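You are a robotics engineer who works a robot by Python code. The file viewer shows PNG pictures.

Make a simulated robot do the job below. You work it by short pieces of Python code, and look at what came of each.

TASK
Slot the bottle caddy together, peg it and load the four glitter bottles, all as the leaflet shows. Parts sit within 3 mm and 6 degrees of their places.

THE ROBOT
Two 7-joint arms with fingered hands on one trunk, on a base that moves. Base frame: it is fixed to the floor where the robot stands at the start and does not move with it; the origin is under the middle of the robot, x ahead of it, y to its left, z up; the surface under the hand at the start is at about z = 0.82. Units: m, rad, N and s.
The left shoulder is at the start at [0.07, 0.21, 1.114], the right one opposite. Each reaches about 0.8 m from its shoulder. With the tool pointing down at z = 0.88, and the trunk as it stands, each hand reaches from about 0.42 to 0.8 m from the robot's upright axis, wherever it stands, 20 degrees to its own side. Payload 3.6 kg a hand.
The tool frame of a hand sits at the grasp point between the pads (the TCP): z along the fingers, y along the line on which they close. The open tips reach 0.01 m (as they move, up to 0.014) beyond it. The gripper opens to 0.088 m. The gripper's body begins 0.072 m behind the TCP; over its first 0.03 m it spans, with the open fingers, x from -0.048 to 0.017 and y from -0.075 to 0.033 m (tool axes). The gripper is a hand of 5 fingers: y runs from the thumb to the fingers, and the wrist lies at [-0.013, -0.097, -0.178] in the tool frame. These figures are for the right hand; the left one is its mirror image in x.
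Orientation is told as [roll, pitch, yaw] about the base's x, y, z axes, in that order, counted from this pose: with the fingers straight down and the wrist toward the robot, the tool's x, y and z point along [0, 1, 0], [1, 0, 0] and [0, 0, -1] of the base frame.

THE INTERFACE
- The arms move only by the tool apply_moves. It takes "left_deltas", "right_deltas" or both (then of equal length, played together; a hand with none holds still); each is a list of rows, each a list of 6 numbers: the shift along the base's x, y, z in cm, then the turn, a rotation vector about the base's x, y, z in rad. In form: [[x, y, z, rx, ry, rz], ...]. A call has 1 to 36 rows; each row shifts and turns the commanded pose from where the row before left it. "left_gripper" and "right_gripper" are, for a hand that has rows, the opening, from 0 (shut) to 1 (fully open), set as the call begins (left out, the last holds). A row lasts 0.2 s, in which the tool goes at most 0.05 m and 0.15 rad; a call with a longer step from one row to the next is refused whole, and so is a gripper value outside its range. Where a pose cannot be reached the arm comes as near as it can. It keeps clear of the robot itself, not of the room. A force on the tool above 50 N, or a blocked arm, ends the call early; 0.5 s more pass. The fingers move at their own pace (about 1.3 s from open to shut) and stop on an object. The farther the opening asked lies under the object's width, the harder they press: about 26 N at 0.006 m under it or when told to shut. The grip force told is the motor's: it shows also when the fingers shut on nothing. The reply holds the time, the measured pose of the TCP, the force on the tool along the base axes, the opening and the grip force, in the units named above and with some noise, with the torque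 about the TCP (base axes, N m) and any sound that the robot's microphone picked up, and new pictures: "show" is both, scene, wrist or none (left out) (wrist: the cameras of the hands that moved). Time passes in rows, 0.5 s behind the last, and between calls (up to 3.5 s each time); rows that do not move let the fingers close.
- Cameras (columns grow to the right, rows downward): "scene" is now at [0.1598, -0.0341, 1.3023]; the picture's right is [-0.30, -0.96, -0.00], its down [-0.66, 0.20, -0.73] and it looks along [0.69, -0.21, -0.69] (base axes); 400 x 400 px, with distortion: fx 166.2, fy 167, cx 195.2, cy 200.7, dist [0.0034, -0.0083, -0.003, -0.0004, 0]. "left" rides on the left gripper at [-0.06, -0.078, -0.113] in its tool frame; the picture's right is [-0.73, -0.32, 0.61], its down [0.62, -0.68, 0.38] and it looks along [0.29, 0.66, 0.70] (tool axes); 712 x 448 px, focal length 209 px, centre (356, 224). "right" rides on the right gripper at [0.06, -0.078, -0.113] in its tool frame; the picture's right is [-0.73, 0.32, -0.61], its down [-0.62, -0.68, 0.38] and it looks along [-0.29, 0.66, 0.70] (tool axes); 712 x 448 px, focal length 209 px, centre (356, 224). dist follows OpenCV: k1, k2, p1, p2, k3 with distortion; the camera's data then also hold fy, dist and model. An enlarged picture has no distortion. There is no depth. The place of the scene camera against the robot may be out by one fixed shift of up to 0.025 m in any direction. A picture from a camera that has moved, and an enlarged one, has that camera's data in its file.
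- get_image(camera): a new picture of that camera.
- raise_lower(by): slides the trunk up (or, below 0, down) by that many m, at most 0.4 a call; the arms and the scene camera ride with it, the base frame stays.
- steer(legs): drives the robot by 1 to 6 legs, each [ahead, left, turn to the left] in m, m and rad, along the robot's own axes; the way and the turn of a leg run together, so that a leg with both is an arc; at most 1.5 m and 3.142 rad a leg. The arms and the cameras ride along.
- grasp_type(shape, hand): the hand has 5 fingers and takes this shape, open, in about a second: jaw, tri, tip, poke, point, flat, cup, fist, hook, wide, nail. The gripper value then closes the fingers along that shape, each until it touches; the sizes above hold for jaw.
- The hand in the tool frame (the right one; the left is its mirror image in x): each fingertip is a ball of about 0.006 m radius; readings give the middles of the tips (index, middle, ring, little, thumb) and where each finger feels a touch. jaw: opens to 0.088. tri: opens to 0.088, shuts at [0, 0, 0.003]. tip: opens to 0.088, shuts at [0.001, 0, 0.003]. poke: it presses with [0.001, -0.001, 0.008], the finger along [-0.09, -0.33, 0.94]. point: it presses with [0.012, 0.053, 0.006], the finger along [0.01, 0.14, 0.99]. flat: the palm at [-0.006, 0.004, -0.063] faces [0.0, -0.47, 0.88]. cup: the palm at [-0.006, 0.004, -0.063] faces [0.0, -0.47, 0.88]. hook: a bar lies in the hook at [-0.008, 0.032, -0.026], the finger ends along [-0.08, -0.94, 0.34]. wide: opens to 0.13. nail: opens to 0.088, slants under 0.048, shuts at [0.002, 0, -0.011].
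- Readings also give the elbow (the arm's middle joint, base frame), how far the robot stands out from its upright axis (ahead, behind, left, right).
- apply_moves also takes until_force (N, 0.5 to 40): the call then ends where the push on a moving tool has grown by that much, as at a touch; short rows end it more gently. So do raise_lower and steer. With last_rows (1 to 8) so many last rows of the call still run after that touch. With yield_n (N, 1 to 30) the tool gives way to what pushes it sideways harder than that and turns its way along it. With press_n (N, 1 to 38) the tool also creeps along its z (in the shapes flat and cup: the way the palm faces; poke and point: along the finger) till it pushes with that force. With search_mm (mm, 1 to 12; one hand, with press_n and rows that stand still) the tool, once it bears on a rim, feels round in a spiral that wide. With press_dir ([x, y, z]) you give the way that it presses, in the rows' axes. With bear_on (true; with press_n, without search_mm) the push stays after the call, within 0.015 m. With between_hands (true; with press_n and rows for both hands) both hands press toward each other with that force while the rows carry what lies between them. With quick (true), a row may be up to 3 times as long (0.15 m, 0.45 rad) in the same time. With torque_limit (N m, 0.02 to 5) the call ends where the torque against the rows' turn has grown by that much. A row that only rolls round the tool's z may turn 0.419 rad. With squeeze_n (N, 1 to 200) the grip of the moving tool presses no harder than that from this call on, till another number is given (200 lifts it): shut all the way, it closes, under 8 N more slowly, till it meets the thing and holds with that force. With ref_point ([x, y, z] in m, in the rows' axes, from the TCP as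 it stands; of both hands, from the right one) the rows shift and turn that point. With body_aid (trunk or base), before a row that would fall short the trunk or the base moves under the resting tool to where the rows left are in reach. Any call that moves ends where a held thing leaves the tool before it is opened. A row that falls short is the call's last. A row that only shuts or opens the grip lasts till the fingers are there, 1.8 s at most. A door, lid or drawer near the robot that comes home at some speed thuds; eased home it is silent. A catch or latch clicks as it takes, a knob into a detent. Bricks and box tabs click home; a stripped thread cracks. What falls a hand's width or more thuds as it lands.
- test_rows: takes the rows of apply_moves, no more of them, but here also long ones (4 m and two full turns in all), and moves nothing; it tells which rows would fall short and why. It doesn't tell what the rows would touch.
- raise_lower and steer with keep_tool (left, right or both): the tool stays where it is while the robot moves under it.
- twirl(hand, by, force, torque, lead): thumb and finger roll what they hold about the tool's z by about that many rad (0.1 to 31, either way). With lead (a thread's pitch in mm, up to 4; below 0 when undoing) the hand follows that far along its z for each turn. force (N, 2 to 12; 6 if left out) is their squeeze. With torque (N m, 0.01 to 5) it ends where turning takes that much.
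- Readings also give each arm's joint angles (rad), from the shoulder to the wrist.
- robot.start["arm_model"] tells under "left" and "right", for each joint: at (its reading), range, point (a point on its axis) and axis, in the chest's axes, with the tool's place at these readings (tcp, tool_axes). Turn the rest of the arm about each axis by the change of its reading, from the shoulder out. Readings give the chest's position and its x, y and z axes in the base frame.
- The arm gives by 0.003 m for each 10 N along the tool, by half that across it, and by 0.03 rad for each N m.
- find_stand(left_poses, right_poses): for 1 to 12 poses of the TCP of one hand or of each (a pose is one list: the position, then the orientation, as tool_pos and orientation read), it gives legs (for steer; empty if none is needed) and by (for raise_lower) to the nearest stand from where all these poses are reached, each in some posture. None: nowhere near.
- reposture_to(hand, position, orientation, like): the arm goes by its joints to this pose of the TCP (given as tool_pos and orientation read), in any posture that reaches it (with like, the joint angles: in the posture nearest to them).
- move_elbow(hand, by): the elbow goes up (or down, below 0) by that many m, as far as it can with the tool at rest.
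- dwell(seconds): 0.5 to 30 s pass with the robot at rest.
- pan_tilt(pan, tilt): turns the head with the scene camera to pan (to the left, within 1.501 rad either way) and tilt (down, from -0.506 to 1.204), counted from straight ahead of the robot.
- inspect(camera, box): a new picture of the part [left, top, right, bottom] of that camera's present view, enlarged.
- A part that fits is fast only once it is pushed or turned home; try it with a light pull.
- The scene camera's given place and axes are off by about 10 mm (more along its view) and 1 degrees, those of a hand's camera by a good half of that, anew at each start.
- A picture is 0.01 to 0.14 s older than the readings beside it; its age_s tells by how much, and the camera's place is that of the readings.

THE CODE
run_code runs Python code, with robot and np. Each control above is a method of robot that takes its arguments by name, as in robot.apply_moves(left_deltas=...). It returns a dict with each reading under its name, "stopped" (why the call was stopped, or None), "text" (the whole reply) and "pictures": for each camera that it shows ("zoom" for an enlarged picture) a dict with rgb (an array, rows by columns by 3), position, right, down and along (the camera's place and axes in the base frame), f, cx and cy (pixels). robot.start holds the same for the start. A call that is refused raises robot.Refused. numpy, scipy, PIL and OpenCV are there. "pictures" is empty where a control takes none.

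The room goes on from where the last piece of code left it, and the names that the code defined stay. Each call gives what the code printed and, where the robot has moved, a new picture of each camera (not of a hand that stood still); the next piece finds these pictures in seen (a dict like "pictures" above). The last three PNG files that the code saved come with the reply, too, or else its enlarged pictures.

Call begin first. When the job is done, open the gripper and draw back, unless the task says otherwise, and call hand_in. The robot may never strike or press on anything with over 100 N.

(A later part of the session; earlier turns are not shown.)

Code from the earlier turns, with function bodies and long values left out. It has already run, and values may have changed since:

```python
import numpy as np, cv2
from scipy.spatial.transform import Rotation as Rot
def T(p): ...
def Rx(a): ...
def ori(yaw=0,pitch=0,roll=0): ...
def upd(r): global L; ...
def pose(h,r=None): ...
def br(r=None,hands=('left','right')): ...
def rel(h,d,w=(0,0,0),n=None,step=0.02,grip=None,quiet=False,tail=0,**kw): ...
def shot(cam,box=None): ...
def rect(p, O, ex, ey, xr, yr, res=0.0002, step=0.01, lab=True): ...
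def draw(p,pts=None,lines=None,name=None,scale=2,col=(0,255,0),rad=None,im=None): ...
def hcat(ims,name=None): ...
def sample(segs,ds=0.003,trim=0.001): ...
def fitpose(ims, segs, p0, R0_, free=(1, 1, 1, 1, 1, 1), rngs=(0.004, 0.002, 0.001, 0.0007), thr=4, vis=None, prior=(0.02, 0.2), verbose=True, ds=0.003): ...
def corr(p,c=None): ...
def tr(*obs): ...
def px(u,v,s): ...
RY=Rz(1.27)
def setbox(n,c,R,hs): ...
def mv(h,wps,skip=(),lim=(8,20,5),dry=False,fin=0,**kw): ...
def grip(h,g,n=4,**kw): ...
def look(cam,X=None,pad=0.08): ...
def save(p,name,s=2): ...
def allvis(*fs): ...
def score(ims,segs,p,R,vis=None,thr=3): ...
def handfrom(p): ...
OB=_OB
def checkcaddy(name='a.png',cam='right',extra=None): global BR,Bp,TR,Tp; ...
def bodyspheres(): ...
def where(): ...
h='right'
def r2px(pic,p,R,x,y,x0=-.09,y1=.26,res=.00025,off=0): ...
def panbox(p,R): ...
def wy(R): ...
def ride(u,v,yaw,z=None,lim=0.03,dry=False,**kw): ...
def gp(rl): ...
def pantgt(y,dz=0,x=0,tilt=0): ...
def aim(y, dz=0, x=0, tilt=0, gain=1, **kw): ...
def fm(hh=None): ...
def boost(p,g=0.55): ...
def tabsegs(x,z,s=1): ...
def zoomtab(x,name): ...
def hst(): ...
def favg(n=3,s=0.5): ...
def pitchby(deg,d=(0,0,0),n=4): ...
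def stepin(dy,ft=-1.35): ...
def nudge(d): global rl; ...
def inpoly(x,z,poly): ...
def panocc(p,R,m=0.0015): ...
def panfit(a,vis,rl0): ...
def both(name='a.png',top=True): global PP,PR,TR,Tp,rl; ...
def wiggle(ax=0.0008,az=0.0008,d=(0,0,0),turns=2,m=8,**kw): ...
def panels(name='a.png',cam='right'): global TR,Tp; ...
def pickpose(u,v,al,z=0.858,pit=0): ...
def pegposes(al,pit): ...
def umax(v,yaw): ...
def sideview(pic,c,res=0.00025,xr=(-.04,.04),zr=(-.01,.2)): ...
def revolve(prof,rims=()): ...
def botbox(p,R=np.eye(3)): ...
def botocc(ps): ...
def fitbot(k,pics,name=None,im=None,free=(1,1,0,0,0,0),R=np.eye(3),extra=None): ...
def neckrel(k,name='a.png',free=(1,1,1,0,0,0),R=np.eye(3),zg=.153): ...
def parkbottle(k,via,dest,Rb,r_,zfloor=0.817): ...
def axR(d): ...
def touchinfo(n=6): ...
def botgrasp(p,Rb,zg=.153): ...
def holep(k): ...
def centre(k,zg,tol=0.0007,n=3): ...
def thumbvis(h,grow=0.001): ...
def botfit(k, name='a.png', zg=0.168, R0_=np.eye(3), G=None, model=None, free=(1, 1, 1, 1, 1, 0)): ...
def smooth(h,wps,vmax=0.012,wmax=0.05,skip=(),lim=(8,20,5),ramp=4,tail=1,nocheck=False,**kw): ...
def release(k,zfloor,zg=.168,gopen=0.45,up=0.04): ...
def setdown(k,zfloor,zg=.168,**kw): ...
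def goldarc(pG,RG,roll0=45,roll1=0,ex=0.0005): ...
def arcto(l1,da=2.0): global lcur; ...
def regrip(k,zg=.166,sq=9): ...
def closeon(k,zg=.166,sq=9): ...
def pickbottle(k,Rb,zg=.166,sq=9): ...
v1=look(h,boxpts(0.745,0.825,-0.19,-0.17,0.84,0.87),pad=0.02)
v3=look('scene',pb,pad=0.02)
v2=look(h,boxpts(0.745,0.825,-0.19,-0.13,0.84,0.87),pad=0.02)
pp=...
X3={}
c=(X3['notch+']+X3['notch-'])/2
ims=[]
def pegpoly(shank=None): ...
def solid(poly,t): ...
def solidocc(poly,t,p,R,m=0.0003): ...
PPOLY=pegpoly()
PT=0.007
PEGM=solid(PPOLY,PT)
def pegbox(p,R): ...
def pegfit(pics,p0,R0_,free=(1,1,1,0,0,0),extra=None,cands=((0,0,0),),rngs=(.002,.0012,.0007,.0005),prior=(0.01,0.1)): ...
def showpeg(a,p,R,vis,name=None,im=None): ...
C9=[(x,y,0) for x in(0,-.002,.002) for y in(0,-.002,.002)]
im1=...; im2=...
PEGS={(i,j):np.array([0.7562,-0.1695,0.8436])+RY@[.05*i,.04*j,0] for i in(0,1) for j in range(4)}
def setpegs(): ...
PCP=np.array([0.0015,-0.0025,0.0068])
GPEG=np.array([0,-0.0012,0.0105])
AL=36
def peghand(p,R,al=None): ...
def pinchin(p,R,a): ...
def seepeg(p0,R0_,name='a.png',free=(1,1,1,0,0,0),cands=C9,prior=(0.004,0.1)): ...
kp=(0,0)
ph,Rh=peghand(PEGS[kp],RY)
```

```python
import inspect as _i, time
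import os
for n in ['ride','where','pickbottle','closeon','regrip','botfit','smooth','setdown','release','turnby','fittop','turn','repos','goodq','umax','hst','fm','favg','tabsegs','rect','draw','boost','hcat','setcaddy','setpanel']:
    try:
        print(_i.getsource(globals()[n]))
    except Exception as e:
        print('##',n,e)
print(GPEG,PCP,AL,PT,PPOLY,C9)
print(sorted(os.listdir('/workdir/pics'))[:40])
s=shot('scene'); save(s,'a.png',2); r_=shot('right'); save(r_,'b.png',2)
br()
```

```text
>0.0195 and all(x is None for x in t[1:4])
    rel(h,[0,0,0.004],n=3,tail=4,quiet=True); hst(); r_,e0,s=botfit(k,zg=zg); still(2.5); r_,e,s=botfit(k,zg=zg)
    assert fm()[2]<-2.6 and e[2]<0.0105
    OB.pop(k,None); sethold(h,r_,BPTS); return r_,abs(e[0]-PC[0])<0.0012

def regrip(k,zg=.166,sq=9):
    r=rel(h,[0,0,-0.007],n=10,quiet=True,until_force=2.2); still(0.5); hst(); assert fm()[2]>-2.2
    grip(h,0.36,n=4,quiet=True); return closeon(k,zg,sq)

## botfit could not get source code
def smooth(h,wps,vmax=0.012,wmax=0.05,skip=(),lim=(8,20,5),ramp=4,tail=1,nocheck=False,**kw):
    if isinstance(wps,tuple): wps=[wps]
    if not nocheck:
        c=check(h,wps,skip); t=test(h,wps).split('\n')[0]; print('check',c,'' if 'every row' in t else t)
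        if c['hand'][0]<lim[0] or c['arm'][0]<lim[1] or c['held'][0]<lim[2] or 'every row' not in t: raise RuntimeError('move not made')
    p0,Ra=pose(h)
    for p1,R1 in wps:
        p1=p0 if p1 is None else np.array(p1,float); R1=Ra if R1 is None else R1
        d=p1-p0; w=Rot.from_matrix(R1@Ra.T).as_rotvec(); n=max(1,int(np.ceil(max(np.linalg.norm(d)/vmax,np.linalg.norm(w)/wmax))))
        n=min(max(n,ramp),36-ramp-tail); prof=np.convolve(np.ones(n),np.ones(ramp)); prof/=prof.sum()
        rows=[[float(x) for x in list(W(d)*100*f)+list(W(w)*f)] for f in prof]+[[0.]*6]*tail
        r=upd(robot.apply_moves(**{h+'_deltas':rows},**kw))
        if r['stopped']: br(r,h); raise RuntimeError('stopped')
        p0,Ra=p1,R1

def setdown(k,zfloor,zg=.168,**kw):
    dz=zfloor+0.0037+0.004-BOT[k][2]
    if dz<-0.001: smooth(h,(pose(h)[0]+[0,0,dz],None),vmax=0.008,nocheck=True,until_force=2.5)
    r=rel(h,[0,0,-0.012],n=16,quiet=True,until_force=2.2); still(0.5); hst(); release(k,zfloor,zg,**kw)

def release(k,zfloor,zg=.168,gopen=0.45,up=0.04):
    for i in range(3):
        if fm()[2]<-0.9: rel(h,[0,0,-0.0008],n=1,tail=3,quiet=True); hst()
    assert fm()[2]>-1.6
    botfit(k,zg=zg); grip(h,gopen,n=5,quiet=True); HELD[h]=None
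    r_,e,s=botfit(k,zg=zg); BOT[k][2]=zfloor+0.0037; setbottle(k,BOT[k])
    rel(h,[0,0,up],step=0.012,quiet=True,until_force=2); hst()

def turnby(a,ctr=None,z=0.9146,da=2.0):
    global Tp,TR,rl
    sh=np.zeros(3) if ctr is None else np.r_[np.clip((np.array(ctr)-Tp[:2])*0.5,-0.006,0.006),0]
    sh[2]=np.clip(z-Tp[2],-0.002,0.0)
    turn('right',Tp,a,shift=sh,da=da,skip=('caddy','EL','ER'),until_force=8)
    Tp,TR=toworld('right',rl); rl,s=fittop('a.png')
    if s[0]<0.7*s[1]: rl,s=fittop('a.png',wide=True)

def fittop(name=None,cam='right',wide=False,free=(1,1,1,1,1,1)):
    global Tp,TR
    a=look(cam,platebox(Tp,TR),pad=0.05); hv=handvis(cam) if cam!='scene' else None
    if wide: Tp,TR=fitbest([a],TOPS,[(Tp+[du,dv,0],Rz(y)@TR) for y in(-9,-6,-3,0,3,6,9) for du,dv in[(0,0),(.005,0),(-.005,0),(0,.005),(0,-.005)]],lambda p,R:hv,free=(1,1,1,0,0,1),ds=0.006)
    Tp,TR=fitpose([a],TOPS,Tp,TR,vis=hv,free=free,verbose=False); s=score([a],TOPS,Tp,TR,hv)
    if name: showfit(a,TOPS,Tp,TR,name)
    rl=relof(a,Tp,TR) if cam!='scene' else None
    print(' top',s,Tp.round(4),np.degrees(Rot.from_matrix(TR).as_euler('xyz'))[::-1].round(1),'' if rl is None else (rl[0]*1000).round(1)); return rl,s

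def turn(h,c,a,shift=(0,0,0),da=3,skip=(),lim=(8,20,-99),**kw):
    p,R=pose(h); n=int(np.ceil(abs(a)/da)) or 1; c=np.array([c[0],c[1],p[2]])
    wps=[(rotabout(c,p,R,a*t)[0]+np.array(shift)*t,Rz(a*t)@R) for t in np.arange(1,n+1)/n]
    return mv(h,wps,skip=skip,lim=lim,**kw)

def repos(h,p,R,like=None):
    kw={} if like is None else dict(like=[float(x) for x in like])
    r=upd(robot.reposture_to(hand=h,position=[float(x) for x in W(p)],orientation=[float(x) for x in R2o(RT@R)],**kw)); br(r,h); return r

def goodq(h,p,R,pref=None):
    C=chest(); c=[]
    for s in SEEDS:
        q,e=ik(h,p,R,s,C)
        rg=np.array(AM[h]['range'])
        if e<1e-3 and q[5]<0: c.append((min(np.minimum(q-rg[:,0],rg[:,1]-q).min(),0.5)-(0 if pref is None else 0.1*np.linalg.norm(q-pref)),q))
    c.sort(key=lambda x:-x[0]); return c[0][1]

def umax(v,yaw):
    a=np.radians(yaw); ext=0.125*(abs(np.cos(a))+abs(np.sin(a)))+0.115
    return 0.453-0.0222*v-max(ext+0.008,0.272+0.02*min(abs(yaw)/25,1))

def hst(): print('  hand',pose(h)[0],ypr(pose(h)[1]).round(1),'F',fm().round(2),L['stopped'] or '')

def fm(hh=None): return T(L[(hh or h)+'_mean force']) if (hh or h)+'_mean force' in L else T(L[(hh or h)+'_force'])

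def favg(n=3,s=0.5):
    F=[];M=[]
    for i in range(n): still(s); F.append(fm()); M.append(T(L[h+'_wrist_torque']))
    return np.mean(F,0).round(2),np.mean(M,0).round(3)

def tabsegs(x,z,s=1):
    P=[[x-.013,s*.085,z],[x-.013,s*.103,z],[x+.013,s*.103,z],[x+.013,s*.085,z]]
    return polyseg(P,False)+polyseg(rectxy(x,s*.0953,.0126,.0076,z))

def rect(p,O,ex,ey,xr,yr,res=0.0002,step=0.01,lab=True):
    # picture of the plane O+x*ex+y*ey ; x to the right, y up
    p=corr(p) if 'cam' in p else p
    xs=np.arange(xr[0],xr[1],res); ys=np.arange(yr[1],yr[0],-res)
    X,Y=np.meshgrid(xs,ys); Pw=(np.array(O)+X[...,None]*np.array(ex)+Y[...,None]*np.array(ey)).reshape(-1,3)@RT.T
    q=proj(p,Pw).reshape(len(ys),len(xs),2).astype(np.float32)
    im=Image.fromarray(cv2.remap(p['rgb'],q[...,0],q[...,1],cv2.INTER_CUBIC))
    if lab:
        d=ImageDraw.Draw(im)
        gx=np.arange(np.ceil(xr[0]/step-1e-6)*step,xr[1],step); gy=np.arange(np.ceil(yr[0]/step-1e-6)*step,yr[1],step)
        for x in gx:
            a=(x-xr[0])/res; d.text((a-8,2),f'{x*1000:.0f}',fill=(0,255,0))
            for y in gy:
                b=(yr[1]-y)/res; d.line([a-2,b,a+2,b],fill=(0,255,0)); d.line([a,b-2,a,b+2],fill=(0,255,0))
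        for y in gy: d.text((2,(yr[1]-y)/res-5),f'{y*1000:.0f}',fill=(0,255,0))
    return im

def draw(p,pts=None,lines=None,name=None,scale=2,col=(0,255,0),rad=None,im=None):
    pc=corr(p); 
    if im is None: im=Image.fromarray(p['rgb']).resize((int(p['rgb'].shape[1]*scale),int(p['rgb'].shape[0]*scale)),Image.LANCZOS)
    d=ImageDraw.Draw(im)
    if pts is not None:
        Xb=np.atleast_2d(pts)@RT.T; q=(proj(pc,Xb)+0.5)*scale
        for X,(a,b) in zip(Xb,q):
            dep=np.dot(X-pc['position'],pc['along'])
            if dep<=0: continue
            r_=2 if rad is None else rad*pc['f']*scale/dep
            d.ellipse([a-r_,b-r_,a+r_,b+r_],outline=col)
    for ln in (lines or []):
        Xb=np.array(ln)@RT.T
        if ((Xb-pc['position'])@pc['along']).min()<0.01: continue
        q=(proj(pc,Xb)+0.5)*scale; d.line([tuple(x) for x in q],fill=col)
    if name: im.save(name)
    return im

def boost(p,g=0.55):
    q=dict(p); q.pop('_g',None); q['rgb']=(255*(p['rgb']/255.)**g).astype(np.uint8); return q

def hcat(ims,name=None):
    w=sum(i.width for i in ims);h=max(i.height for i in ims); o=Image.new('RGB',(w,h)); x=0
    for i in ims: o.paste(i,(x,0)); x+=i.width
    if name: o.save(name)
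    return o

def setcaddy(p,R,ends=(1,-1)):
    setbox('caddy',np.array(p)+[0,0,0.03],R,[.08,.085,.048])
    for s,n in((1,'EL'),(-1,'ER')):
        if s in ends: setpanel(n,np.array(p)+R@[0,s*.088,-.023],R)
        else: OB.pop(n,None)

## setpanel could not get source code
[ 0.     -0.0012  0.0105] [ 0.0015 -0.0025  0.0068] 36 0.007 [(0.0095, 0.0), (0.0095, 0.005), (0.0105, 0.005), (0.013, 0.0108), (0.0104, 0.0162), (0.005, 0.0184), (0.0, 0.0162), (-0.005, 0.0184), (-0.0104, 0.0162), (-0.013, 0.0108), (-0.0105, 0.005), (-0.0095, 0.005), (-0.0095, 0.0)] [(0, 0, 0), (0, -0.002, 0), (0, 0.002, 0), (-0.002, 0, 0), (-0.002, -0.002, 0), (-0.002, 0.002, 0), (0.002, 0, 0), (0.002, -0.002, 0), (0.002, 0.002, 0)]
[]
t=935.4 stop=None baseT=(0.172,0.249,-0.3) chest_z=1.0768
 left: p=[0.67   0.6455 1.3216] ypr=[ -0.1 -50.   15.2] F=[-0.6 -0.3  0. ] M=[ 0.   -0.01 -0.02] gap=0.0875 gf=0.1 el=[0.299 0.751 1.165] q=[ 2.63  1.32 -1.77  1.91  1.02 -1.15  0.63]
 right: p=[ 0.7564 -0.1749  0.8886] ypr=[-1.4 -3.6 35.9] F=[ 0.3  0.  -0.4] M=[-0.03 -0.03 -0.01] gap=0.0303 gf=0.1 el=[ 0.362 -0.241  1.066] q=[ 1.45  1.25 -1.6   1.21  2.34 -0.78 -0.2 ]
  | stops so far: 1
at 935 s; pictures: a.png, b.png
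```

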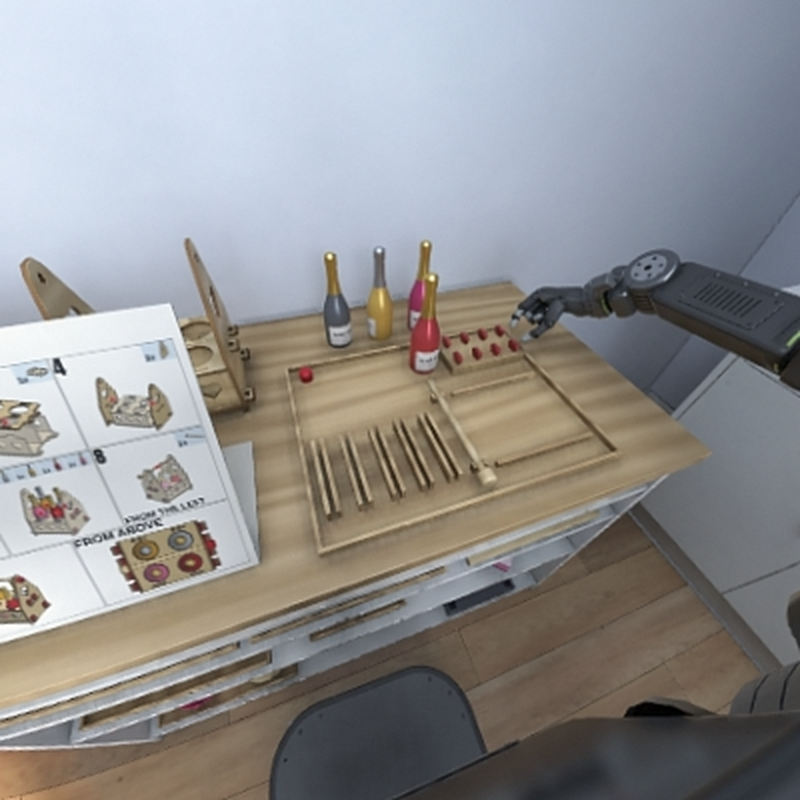

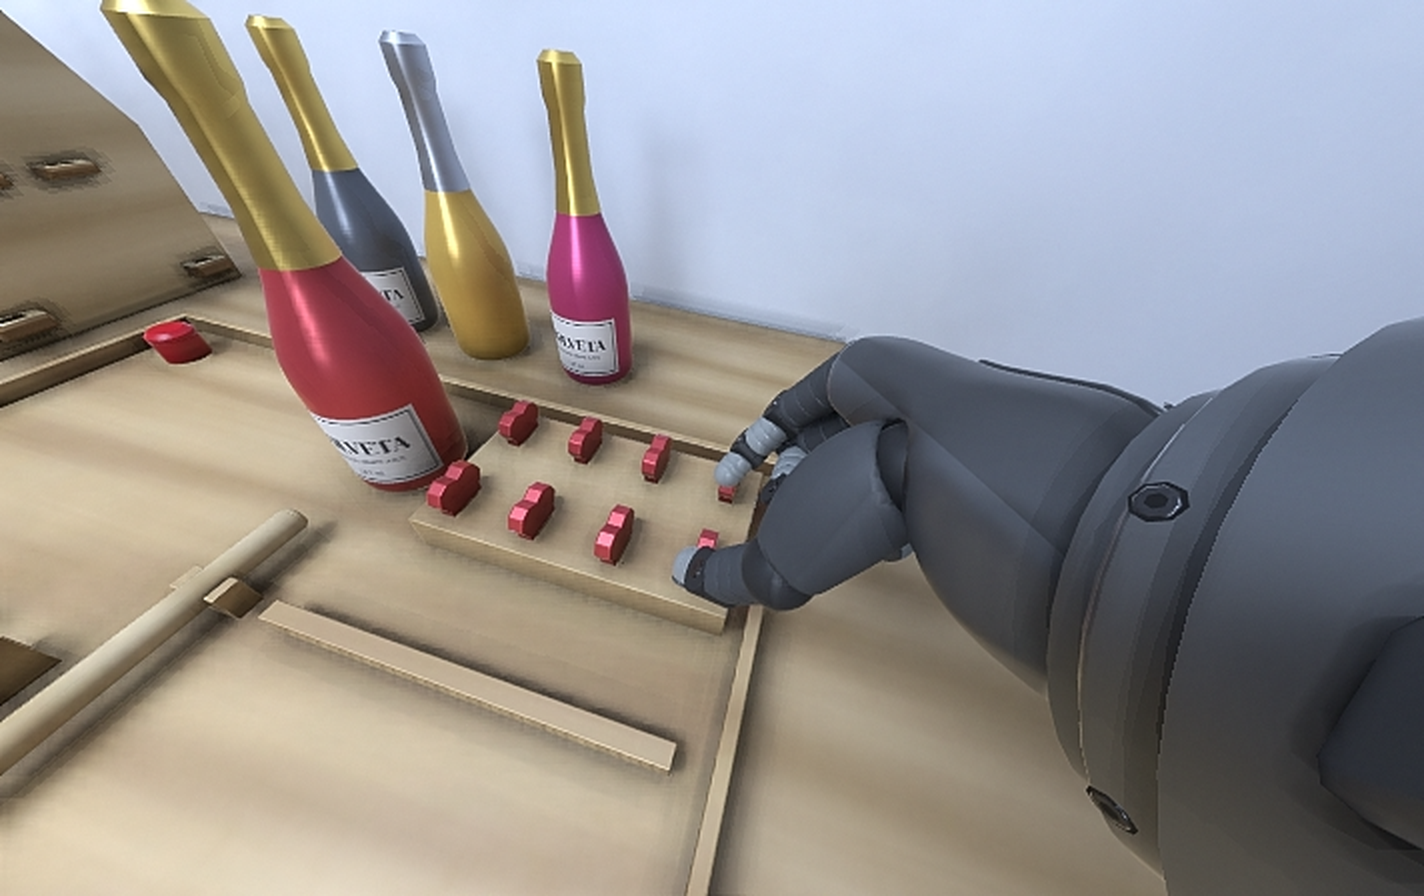

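```python
a=look(h,np.vstack([pegbox(PEGS[k],RY) for k in [(0,0),(0,2),(1,0),(1,2)]]),pad=0.0)
im=None
for k in [(0,1),(0,2),(1,1),(1,2)]:
    s,p,R,vis=pegfit([a],PEGS[k],RY,free=(1,1,0,0,0,0),extra=thumbvis(h,grow=0.001),cands=C9,prior=(0.004,0.1))
    im=showpeg(a,p,R,vis,'a.png',im=im); print(k,s,((p-PEGS[k])*1000).round(1))
    s,p,R,vis=pegfit([a],p,RY,free=(1,1,1,0,0,0),extra=thumbvis(h,grow=0.001),prior=(0.004,0.1)); print('   ',s,((p-PEGS[k])*1000).round(1))
print(handfrom(a)[0],pose(h)[0])
print(robot.start['text'][:1500])
```

```text
(0, 1) (28, 39) [ 1.3 -1.7  0. ]
    (27, 39) [ 2.3 -1.  -1.7]
(0, 2) (29, 39) [ 1.3 -1.9  0. ]
    (33, 39) [ 3.3  0.4 -3.8]
(1, 1) (35, 39) [ 1.1 -1.3  0. ]
    (37, 39) [ 3.8 -0.2 -3.2]
(1, 2) (32, 39) [ 0.7 -1.8  0. ]
    (38, 39) [ 3.8  0.4 -3.5]
[ 0.7576 -0.1763  0.8882] [ 0.7564 -0.1749  0.8886]
time: 0.0
left_tool_pos: [0.5263, 0.0697, 1.1221]
left_orientation: [0.002, 0.001, 0.002]
left_force: [-0.2, 0.2, -0.4]
left_wrist_torque: [0.01, 0.01, 0.01]
left_finger_gap: 0.0875
left_gripper_force: 0.0
left_shape: jaw
left_fingertips: [[-0.0056, 0.0491, 0.0017], [0.0094, 0.0501, 0.0026], [0.0234, 0.05, -0.0001], [0.0355, 0.0484, -0.0162], [-0.0005, -0.0499, 0.0012]]
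left_joint angles: [2.175, 0.546, -1.719, 1.777, 1.499, -1.412, 1.239]
left_elbow: [0.3006, 0.3453, 1.2652]
right_tool_pos: [0.4585, -0.3335, 1.1331]
right_orientation: [0.001, 0.001, 0.0]
right_force: [0.3, 0.0, 0.3]
right_wrist_torque: [0.01, -0.03, 0.05]
right_finger_gap: 0.0876
right_gripper_force: 0.1
right_shape: jaw
right_fingertips: [[0.0053, 0.0494, 0.0021], [-0.0084, 0.0501, 0.0034], [-0.0232, 0.0499, 0.0007], [-0.0359, 0.0481, -0.0157], [-0.0005, -0.0499, 0.0003]]
right_joint angles: [0.0, 2.094, 0.349, 1.986, 1.834, -1.089, 0.607]
right_elbow: [0.0974, -0.4718, 1.2745]
trunk travel left (down, up): [-0.65, 0.29]
robot x, y, heading: [-0.0022, -0.0034, 0.002]
stands out: [0.59, 0.267, 0.409, 0.55]
chest position: [0.0035, -0.0013, 1.113]
chest axes: [[1.0, 0.0, -0.0023], [0.0, 1.0, 0.0009], [0.0023, -0.0009, 1.0]]
head pan, tilt: [-0.3, 0.757]
at 935 s; pictures: a.png
```

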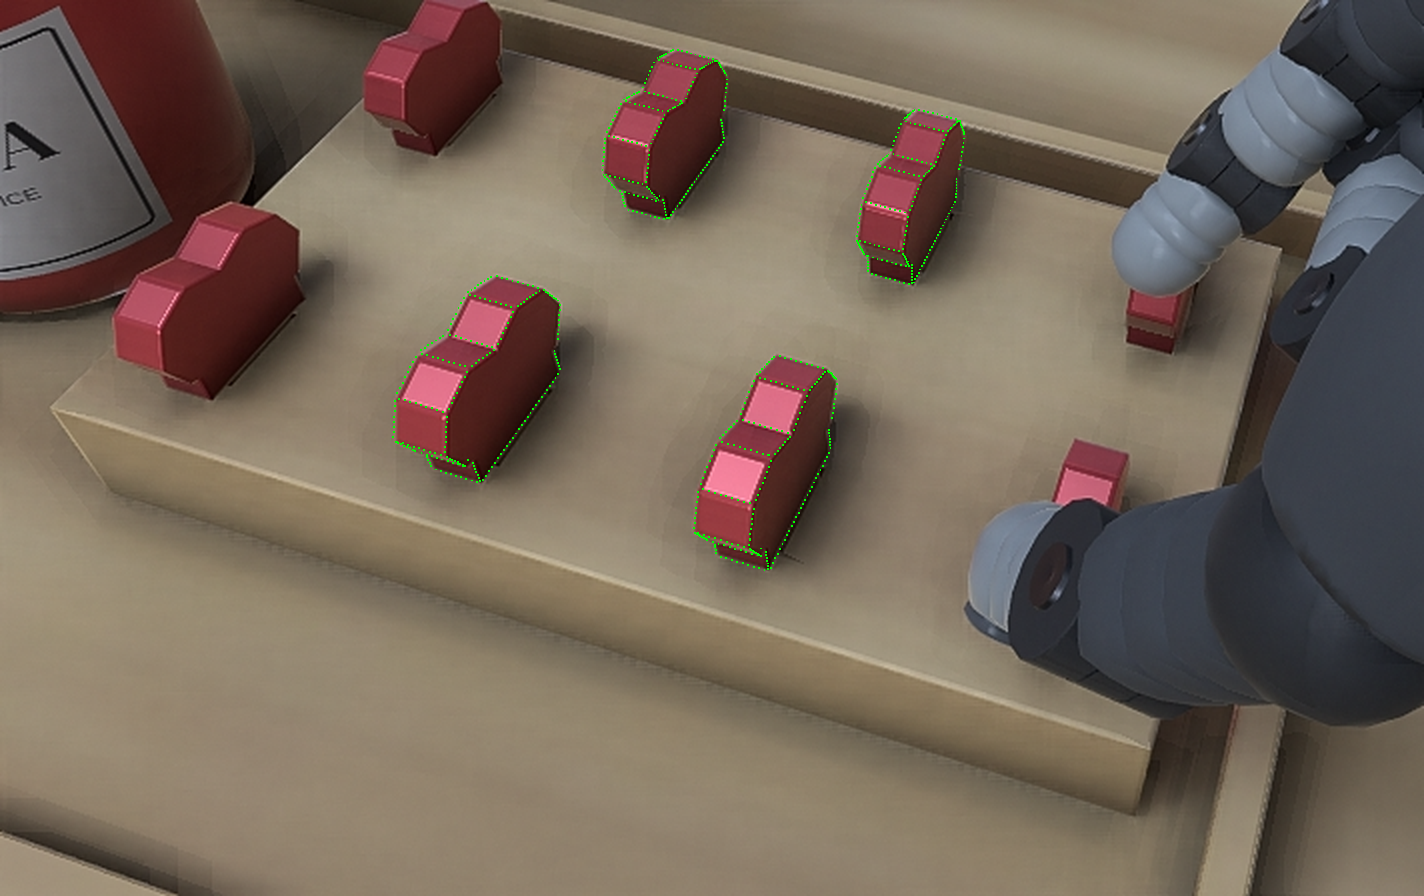

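```python
def gridmodel(keys):
    offs=[np.array([0.05*i,0.04*j,0]) for i,j in keys]
    return lambda cam:[(a_+o,b_+o) for o in offs for a_,b_ in PEGM(cam-o)]
def gridfit(a,keys,p0,R0_=None,free=(1,1,1,0,0,1),name='a.png'):
    R0_=RY if R0_ is None else R0_; M=gridmodel(keys); p,R=np.array(p0),R0_
    for it in range(2):
        vis=allvis(*[solidocc(PPOLY,PT,p+R@[0.05*i,0.04*j,0],R) for i,j in keys],thumbvis(h,grow=0.001))
        p,R=fitpose([a],M,p,R,free=free,vis=vis,thr=2.5,verbose=False,ds=0.001,rngs=(.002,.0012,.0007,.0005) if it==0 else (.0007,.0005),prior=(0.01,0.1))
    s=score([a],M,p,R,vis,2.5)
    if name:
        Xl,_=sample(M(R.T@(T(corr(a)['position'])-p)),0.0007,0.0002); X=p+Xl@R.T; draw(a,X[vis(corr(a),X)],name=name,rad=0.00006)
    return s,p,R
for d in [(0.0012,-0.0017,0),(0.0035,0,-0.0035)]:
    s,p,R=gridfit(a,[(0,1),(0,2),(0,3),(1,1),(1,2),(1,3)],PEGS[(0,0)]+d); print(s,((p-PEGS[(0,0)])*1000).round(1),wy(R))
```

```text
(203, 234) [ 2.5 -0.9 -1.8] [1.43 0.   0.  ]
(203, 234) [ 2.5 -0.9 -1.8] [1.43 0.   0.  ]
at 935 s; pictures: a.png
```

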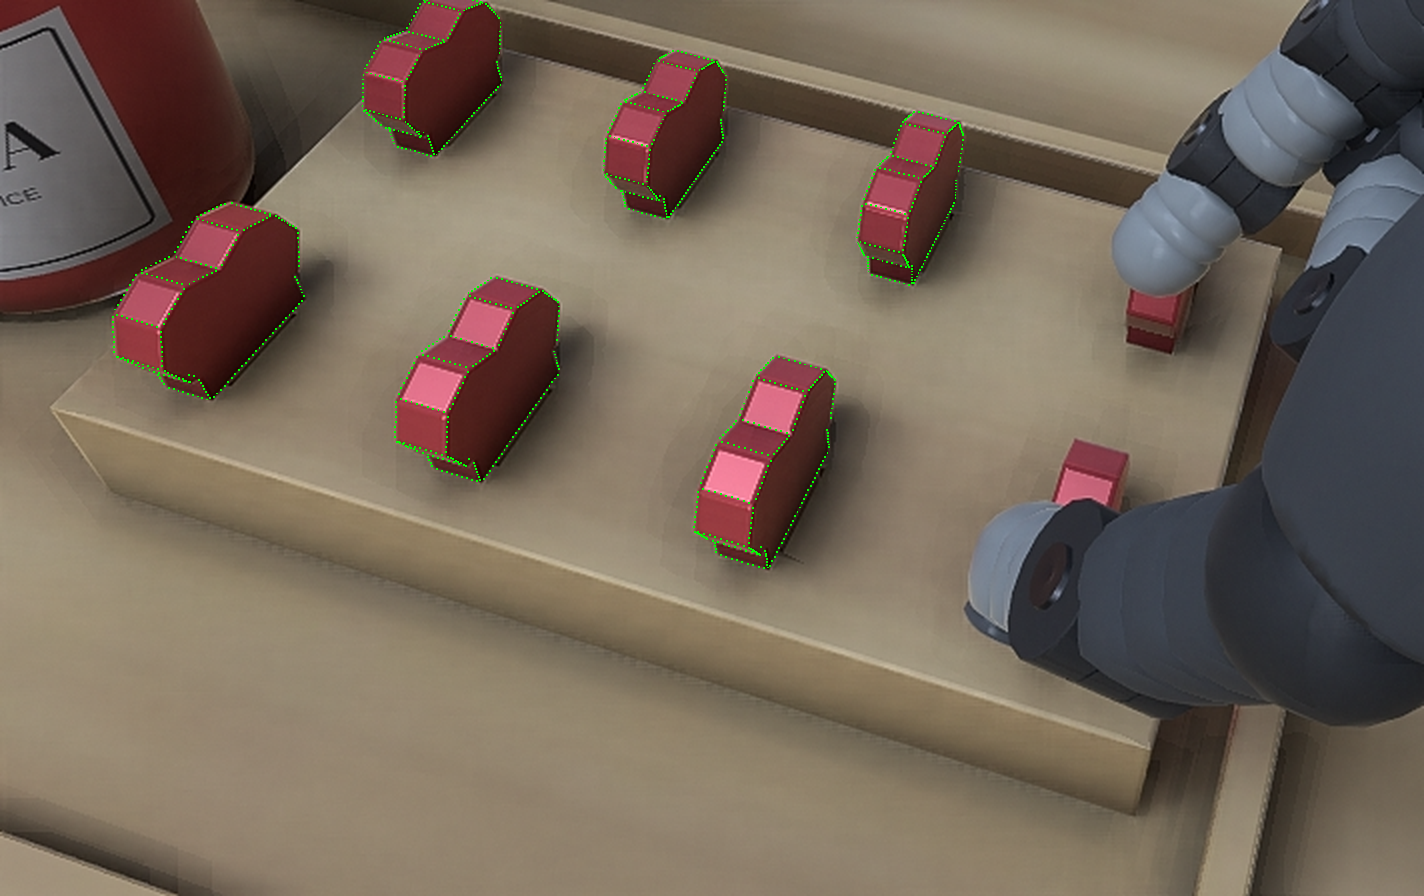

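```python
G0=p.copy(); GR=R.copy()
def gpos(k): return G0+GR@[0.05*k[0],0.04*k[1],0]
def aimpeg(k,up,keys=None,name='a.png',gp=None):
    global G0,GR
    keys=keys or [q for q in PEGS if q[1]<=k[1]+2]
    a=look(h,np.vstack([pegbox(gpos(q),GR) for q in keys]),pad=0.0)
    s,G0,GR=gridfit(a,keys,G0,GR,name=name)
    hp_,hR_=handfrom(a); pt,Rt=peghand(gpos(k),GR); d=pt+[0,0,up]-hp_; w=Rot.from_matrix(Rt@hR_.T).as_rotvec()
    print(' grid',s,G0.round(4),wy(GR)[0],'d',(d*1000).round(1),'w',np.degrees(w).round(2),'pinch in peg',(pinchin(gpos(k),GR,a)*1000).round(1))
    assert s[0]>0.65*s[1]; return d,w
d,w=aimpeg((0,0),0.012); rel(h,d,w,step=0.008,tail=2,grip=0.38,until_force=2,quiet=True); hst()
d,w=aimpeg((0,0),0.0); print(L[h+'_finger_gap'],L[h+'_fingertips'])
```

```text
grid (142, 192) [ 0.7586 -0.1705  0.8421] 1.49 d [  3.1  -0.8 -18.8] w [ 0.19 -0.13  0.2 ] pinch in peg [-3.1 -0.4 41.3]
  hand [ 0.7595 -0.1761  0.8705] [-1.3 -3.7 36.3] F [-0.2  -0.1  -0.23] 
 grid (152, 200) [ 0.7566 -0.1698  0.8426] 1.35 d [ -0.1  -0.2 -12.6] w [-0.21 -0.09 -0.08] pinch in peg [ 0.1 -1.  23.1]
0.0332 [[0.0001, 0.0224, 0.0029], [-0.0072, -0.0031, -0.0385], [-0.0214, -0.0064, -0.0467], [-0.0294, -0.0068, -0.0521], [0.0, -0.0226, 0.0025]]
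at 937 s; pictures: scene, right, a.png
```

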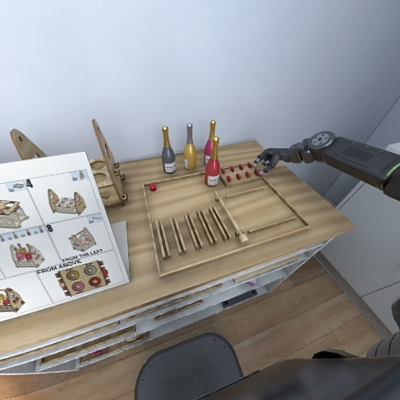

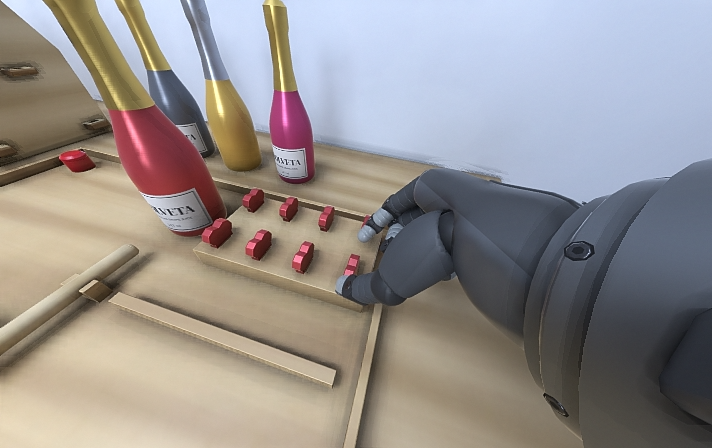

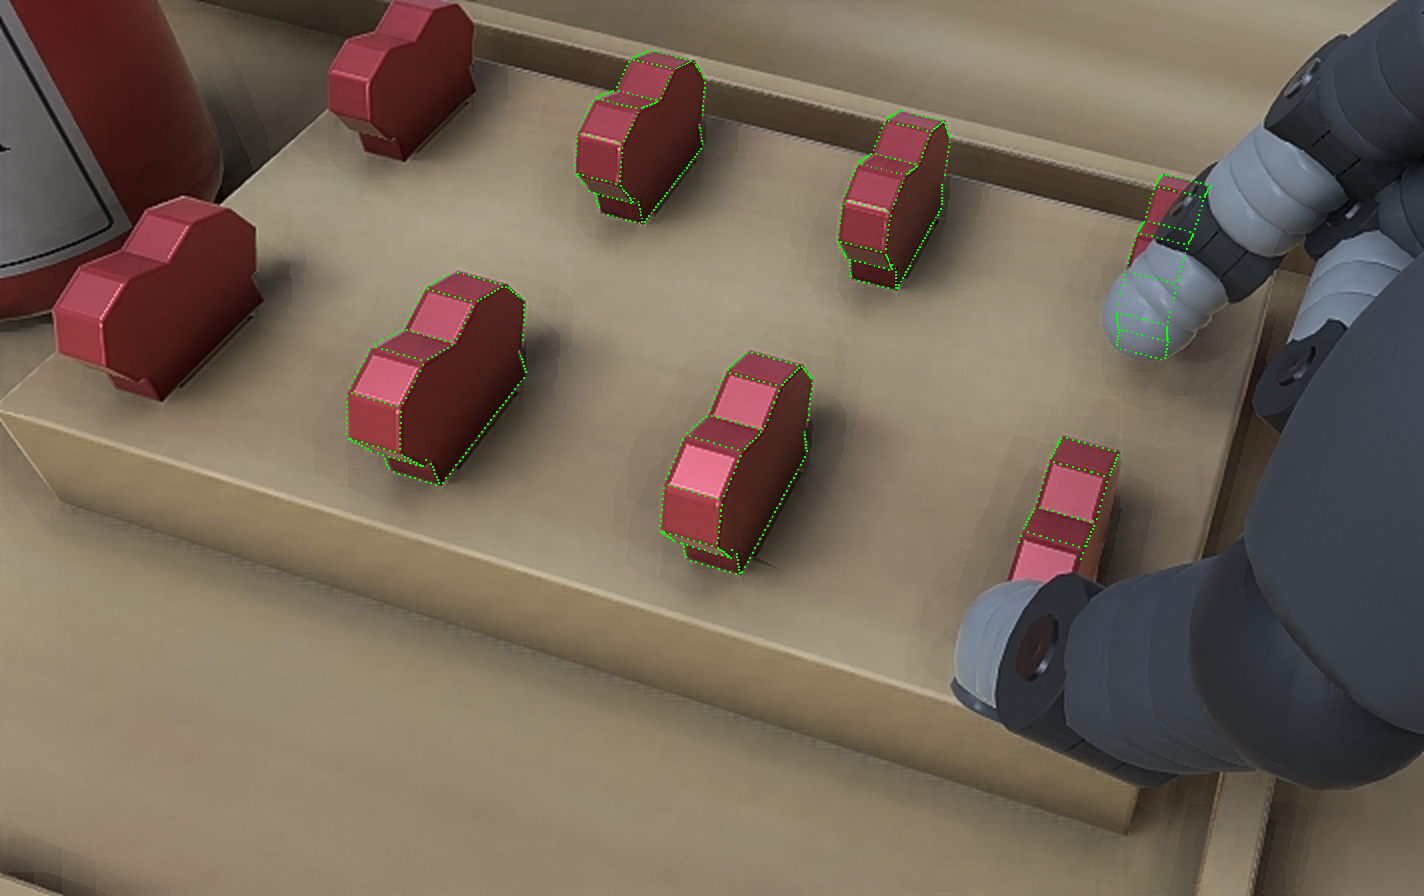

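```python
rel(h,d,w,step=0.004,tail=2,until_force=2,quiet=True); hst()
d,w=aimpeg((0,0),0.0,keys=[(0,0),(0,1),(0,2),(1,1),(1,2)])
pp,pR,g,s,a=seepeg(gpos((0,0)),GR,name='b.png',cands=((0,0,0),),prior=(0.001,0.1))
```

```text
hand [ 0.7604 -0.1765  0.8582] [-1.4 -3.7 36.3] F [ 0.25 -0.04 -0.43] 
 grid (143, 175) [ 0.7565 -0.1692  0.8426] 1.37 d [0.1 0.5 0.4] w [-0.26 -0.06 -0.08] pinch in peg [-0.2 -1.6 10.1]
  peg (16, 19) [ 0.7567 -0.1692  0.8422] [1.4 0.  0. ] pinch in peg [-0.3 -1.7 10.5] gap 0.0332 []
at 938 s; pictures: scene, right, a.png, b.png
```

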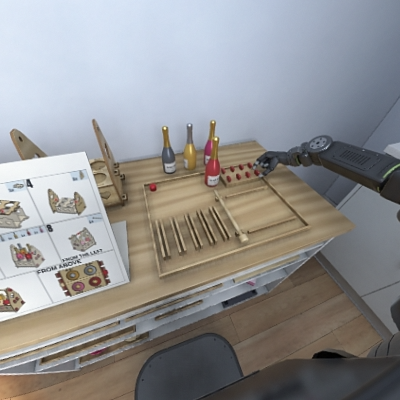

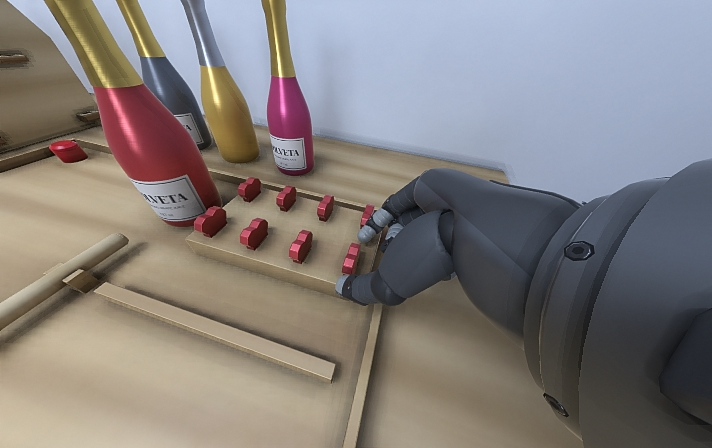

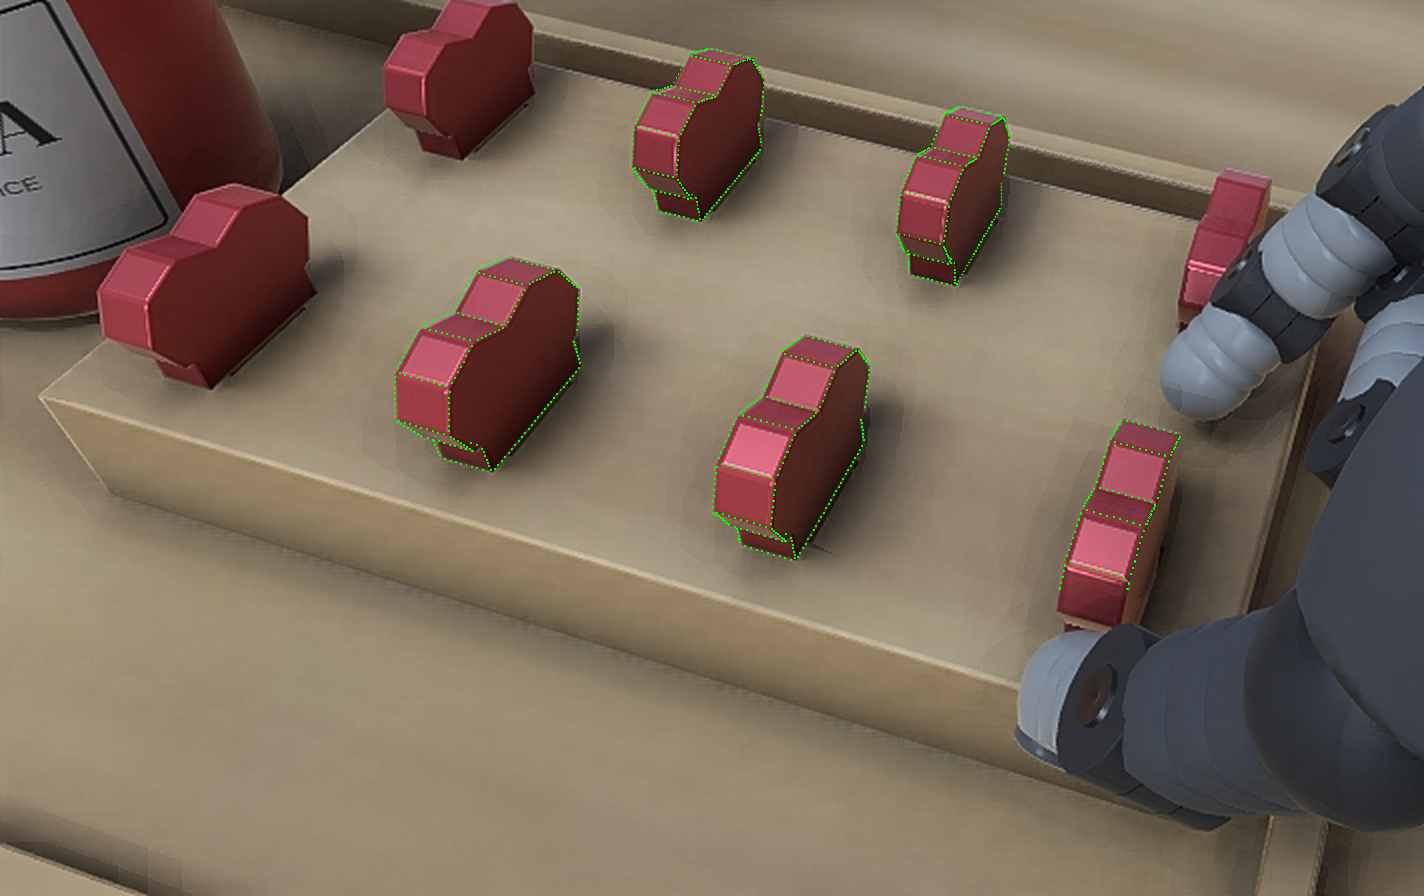

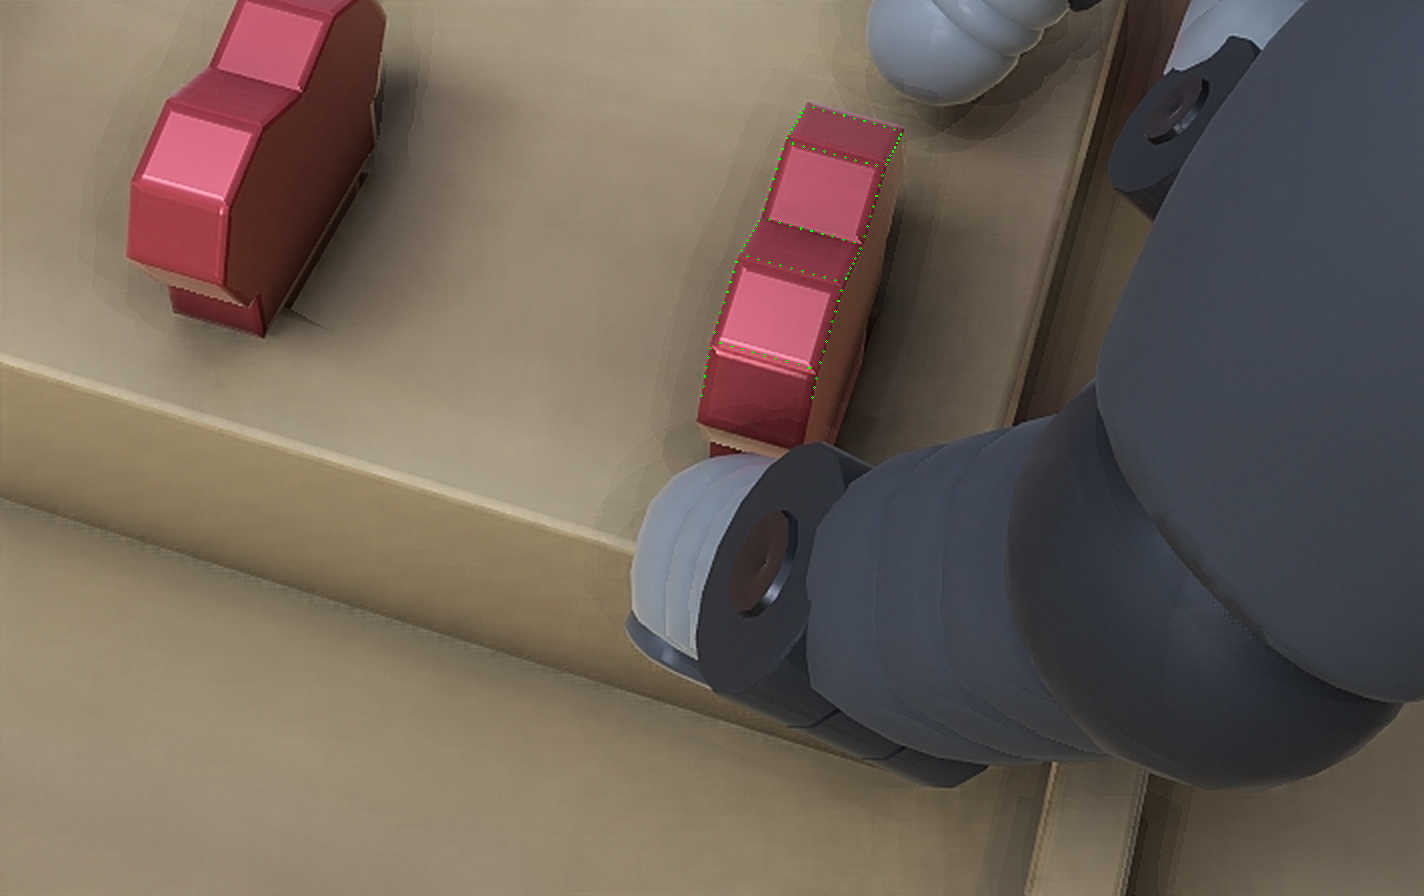

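```python
rel(h,[0,0.0005,0.0002],n=1,tail=2,quiet=True)
grip(h,0.0,n=10,squeeze_n=6,quiet=True); hst()
print(L[h+'_fingertips'],L[h+'_gripper_force'])
pp,pR,g,s,a=seepeg(gpos((0,0)),GR,name='b.png',cands=((0,0,0),),prior=(0.001,0.1))
```

```text
hand [ 0.7608 -0.1767  0.8573] [-1.4 -3.7 36.3] F [-0.57 -0.    0.09] 
[[0.0001, 0.0148, 0.0036], [-0.0072, -0.0019, -0.0491], [-0.0207, -0.005, -0.0552], [-0.0321, -0.0049, -0.0586], [-0.0001, -0.0184, 0.002]] 6.2
  peg (11, 16) [ 0.7565 -0.1695  0.8422] [1.4 0.  0. ] pinch in peg [ 0.6 -0.5 10.6] gap 0.0215 [[-0.2, 11.5, 3.0], [0.2, -13.5, 0.9]]
at 942 s; pictures: scene, right, b.png
```

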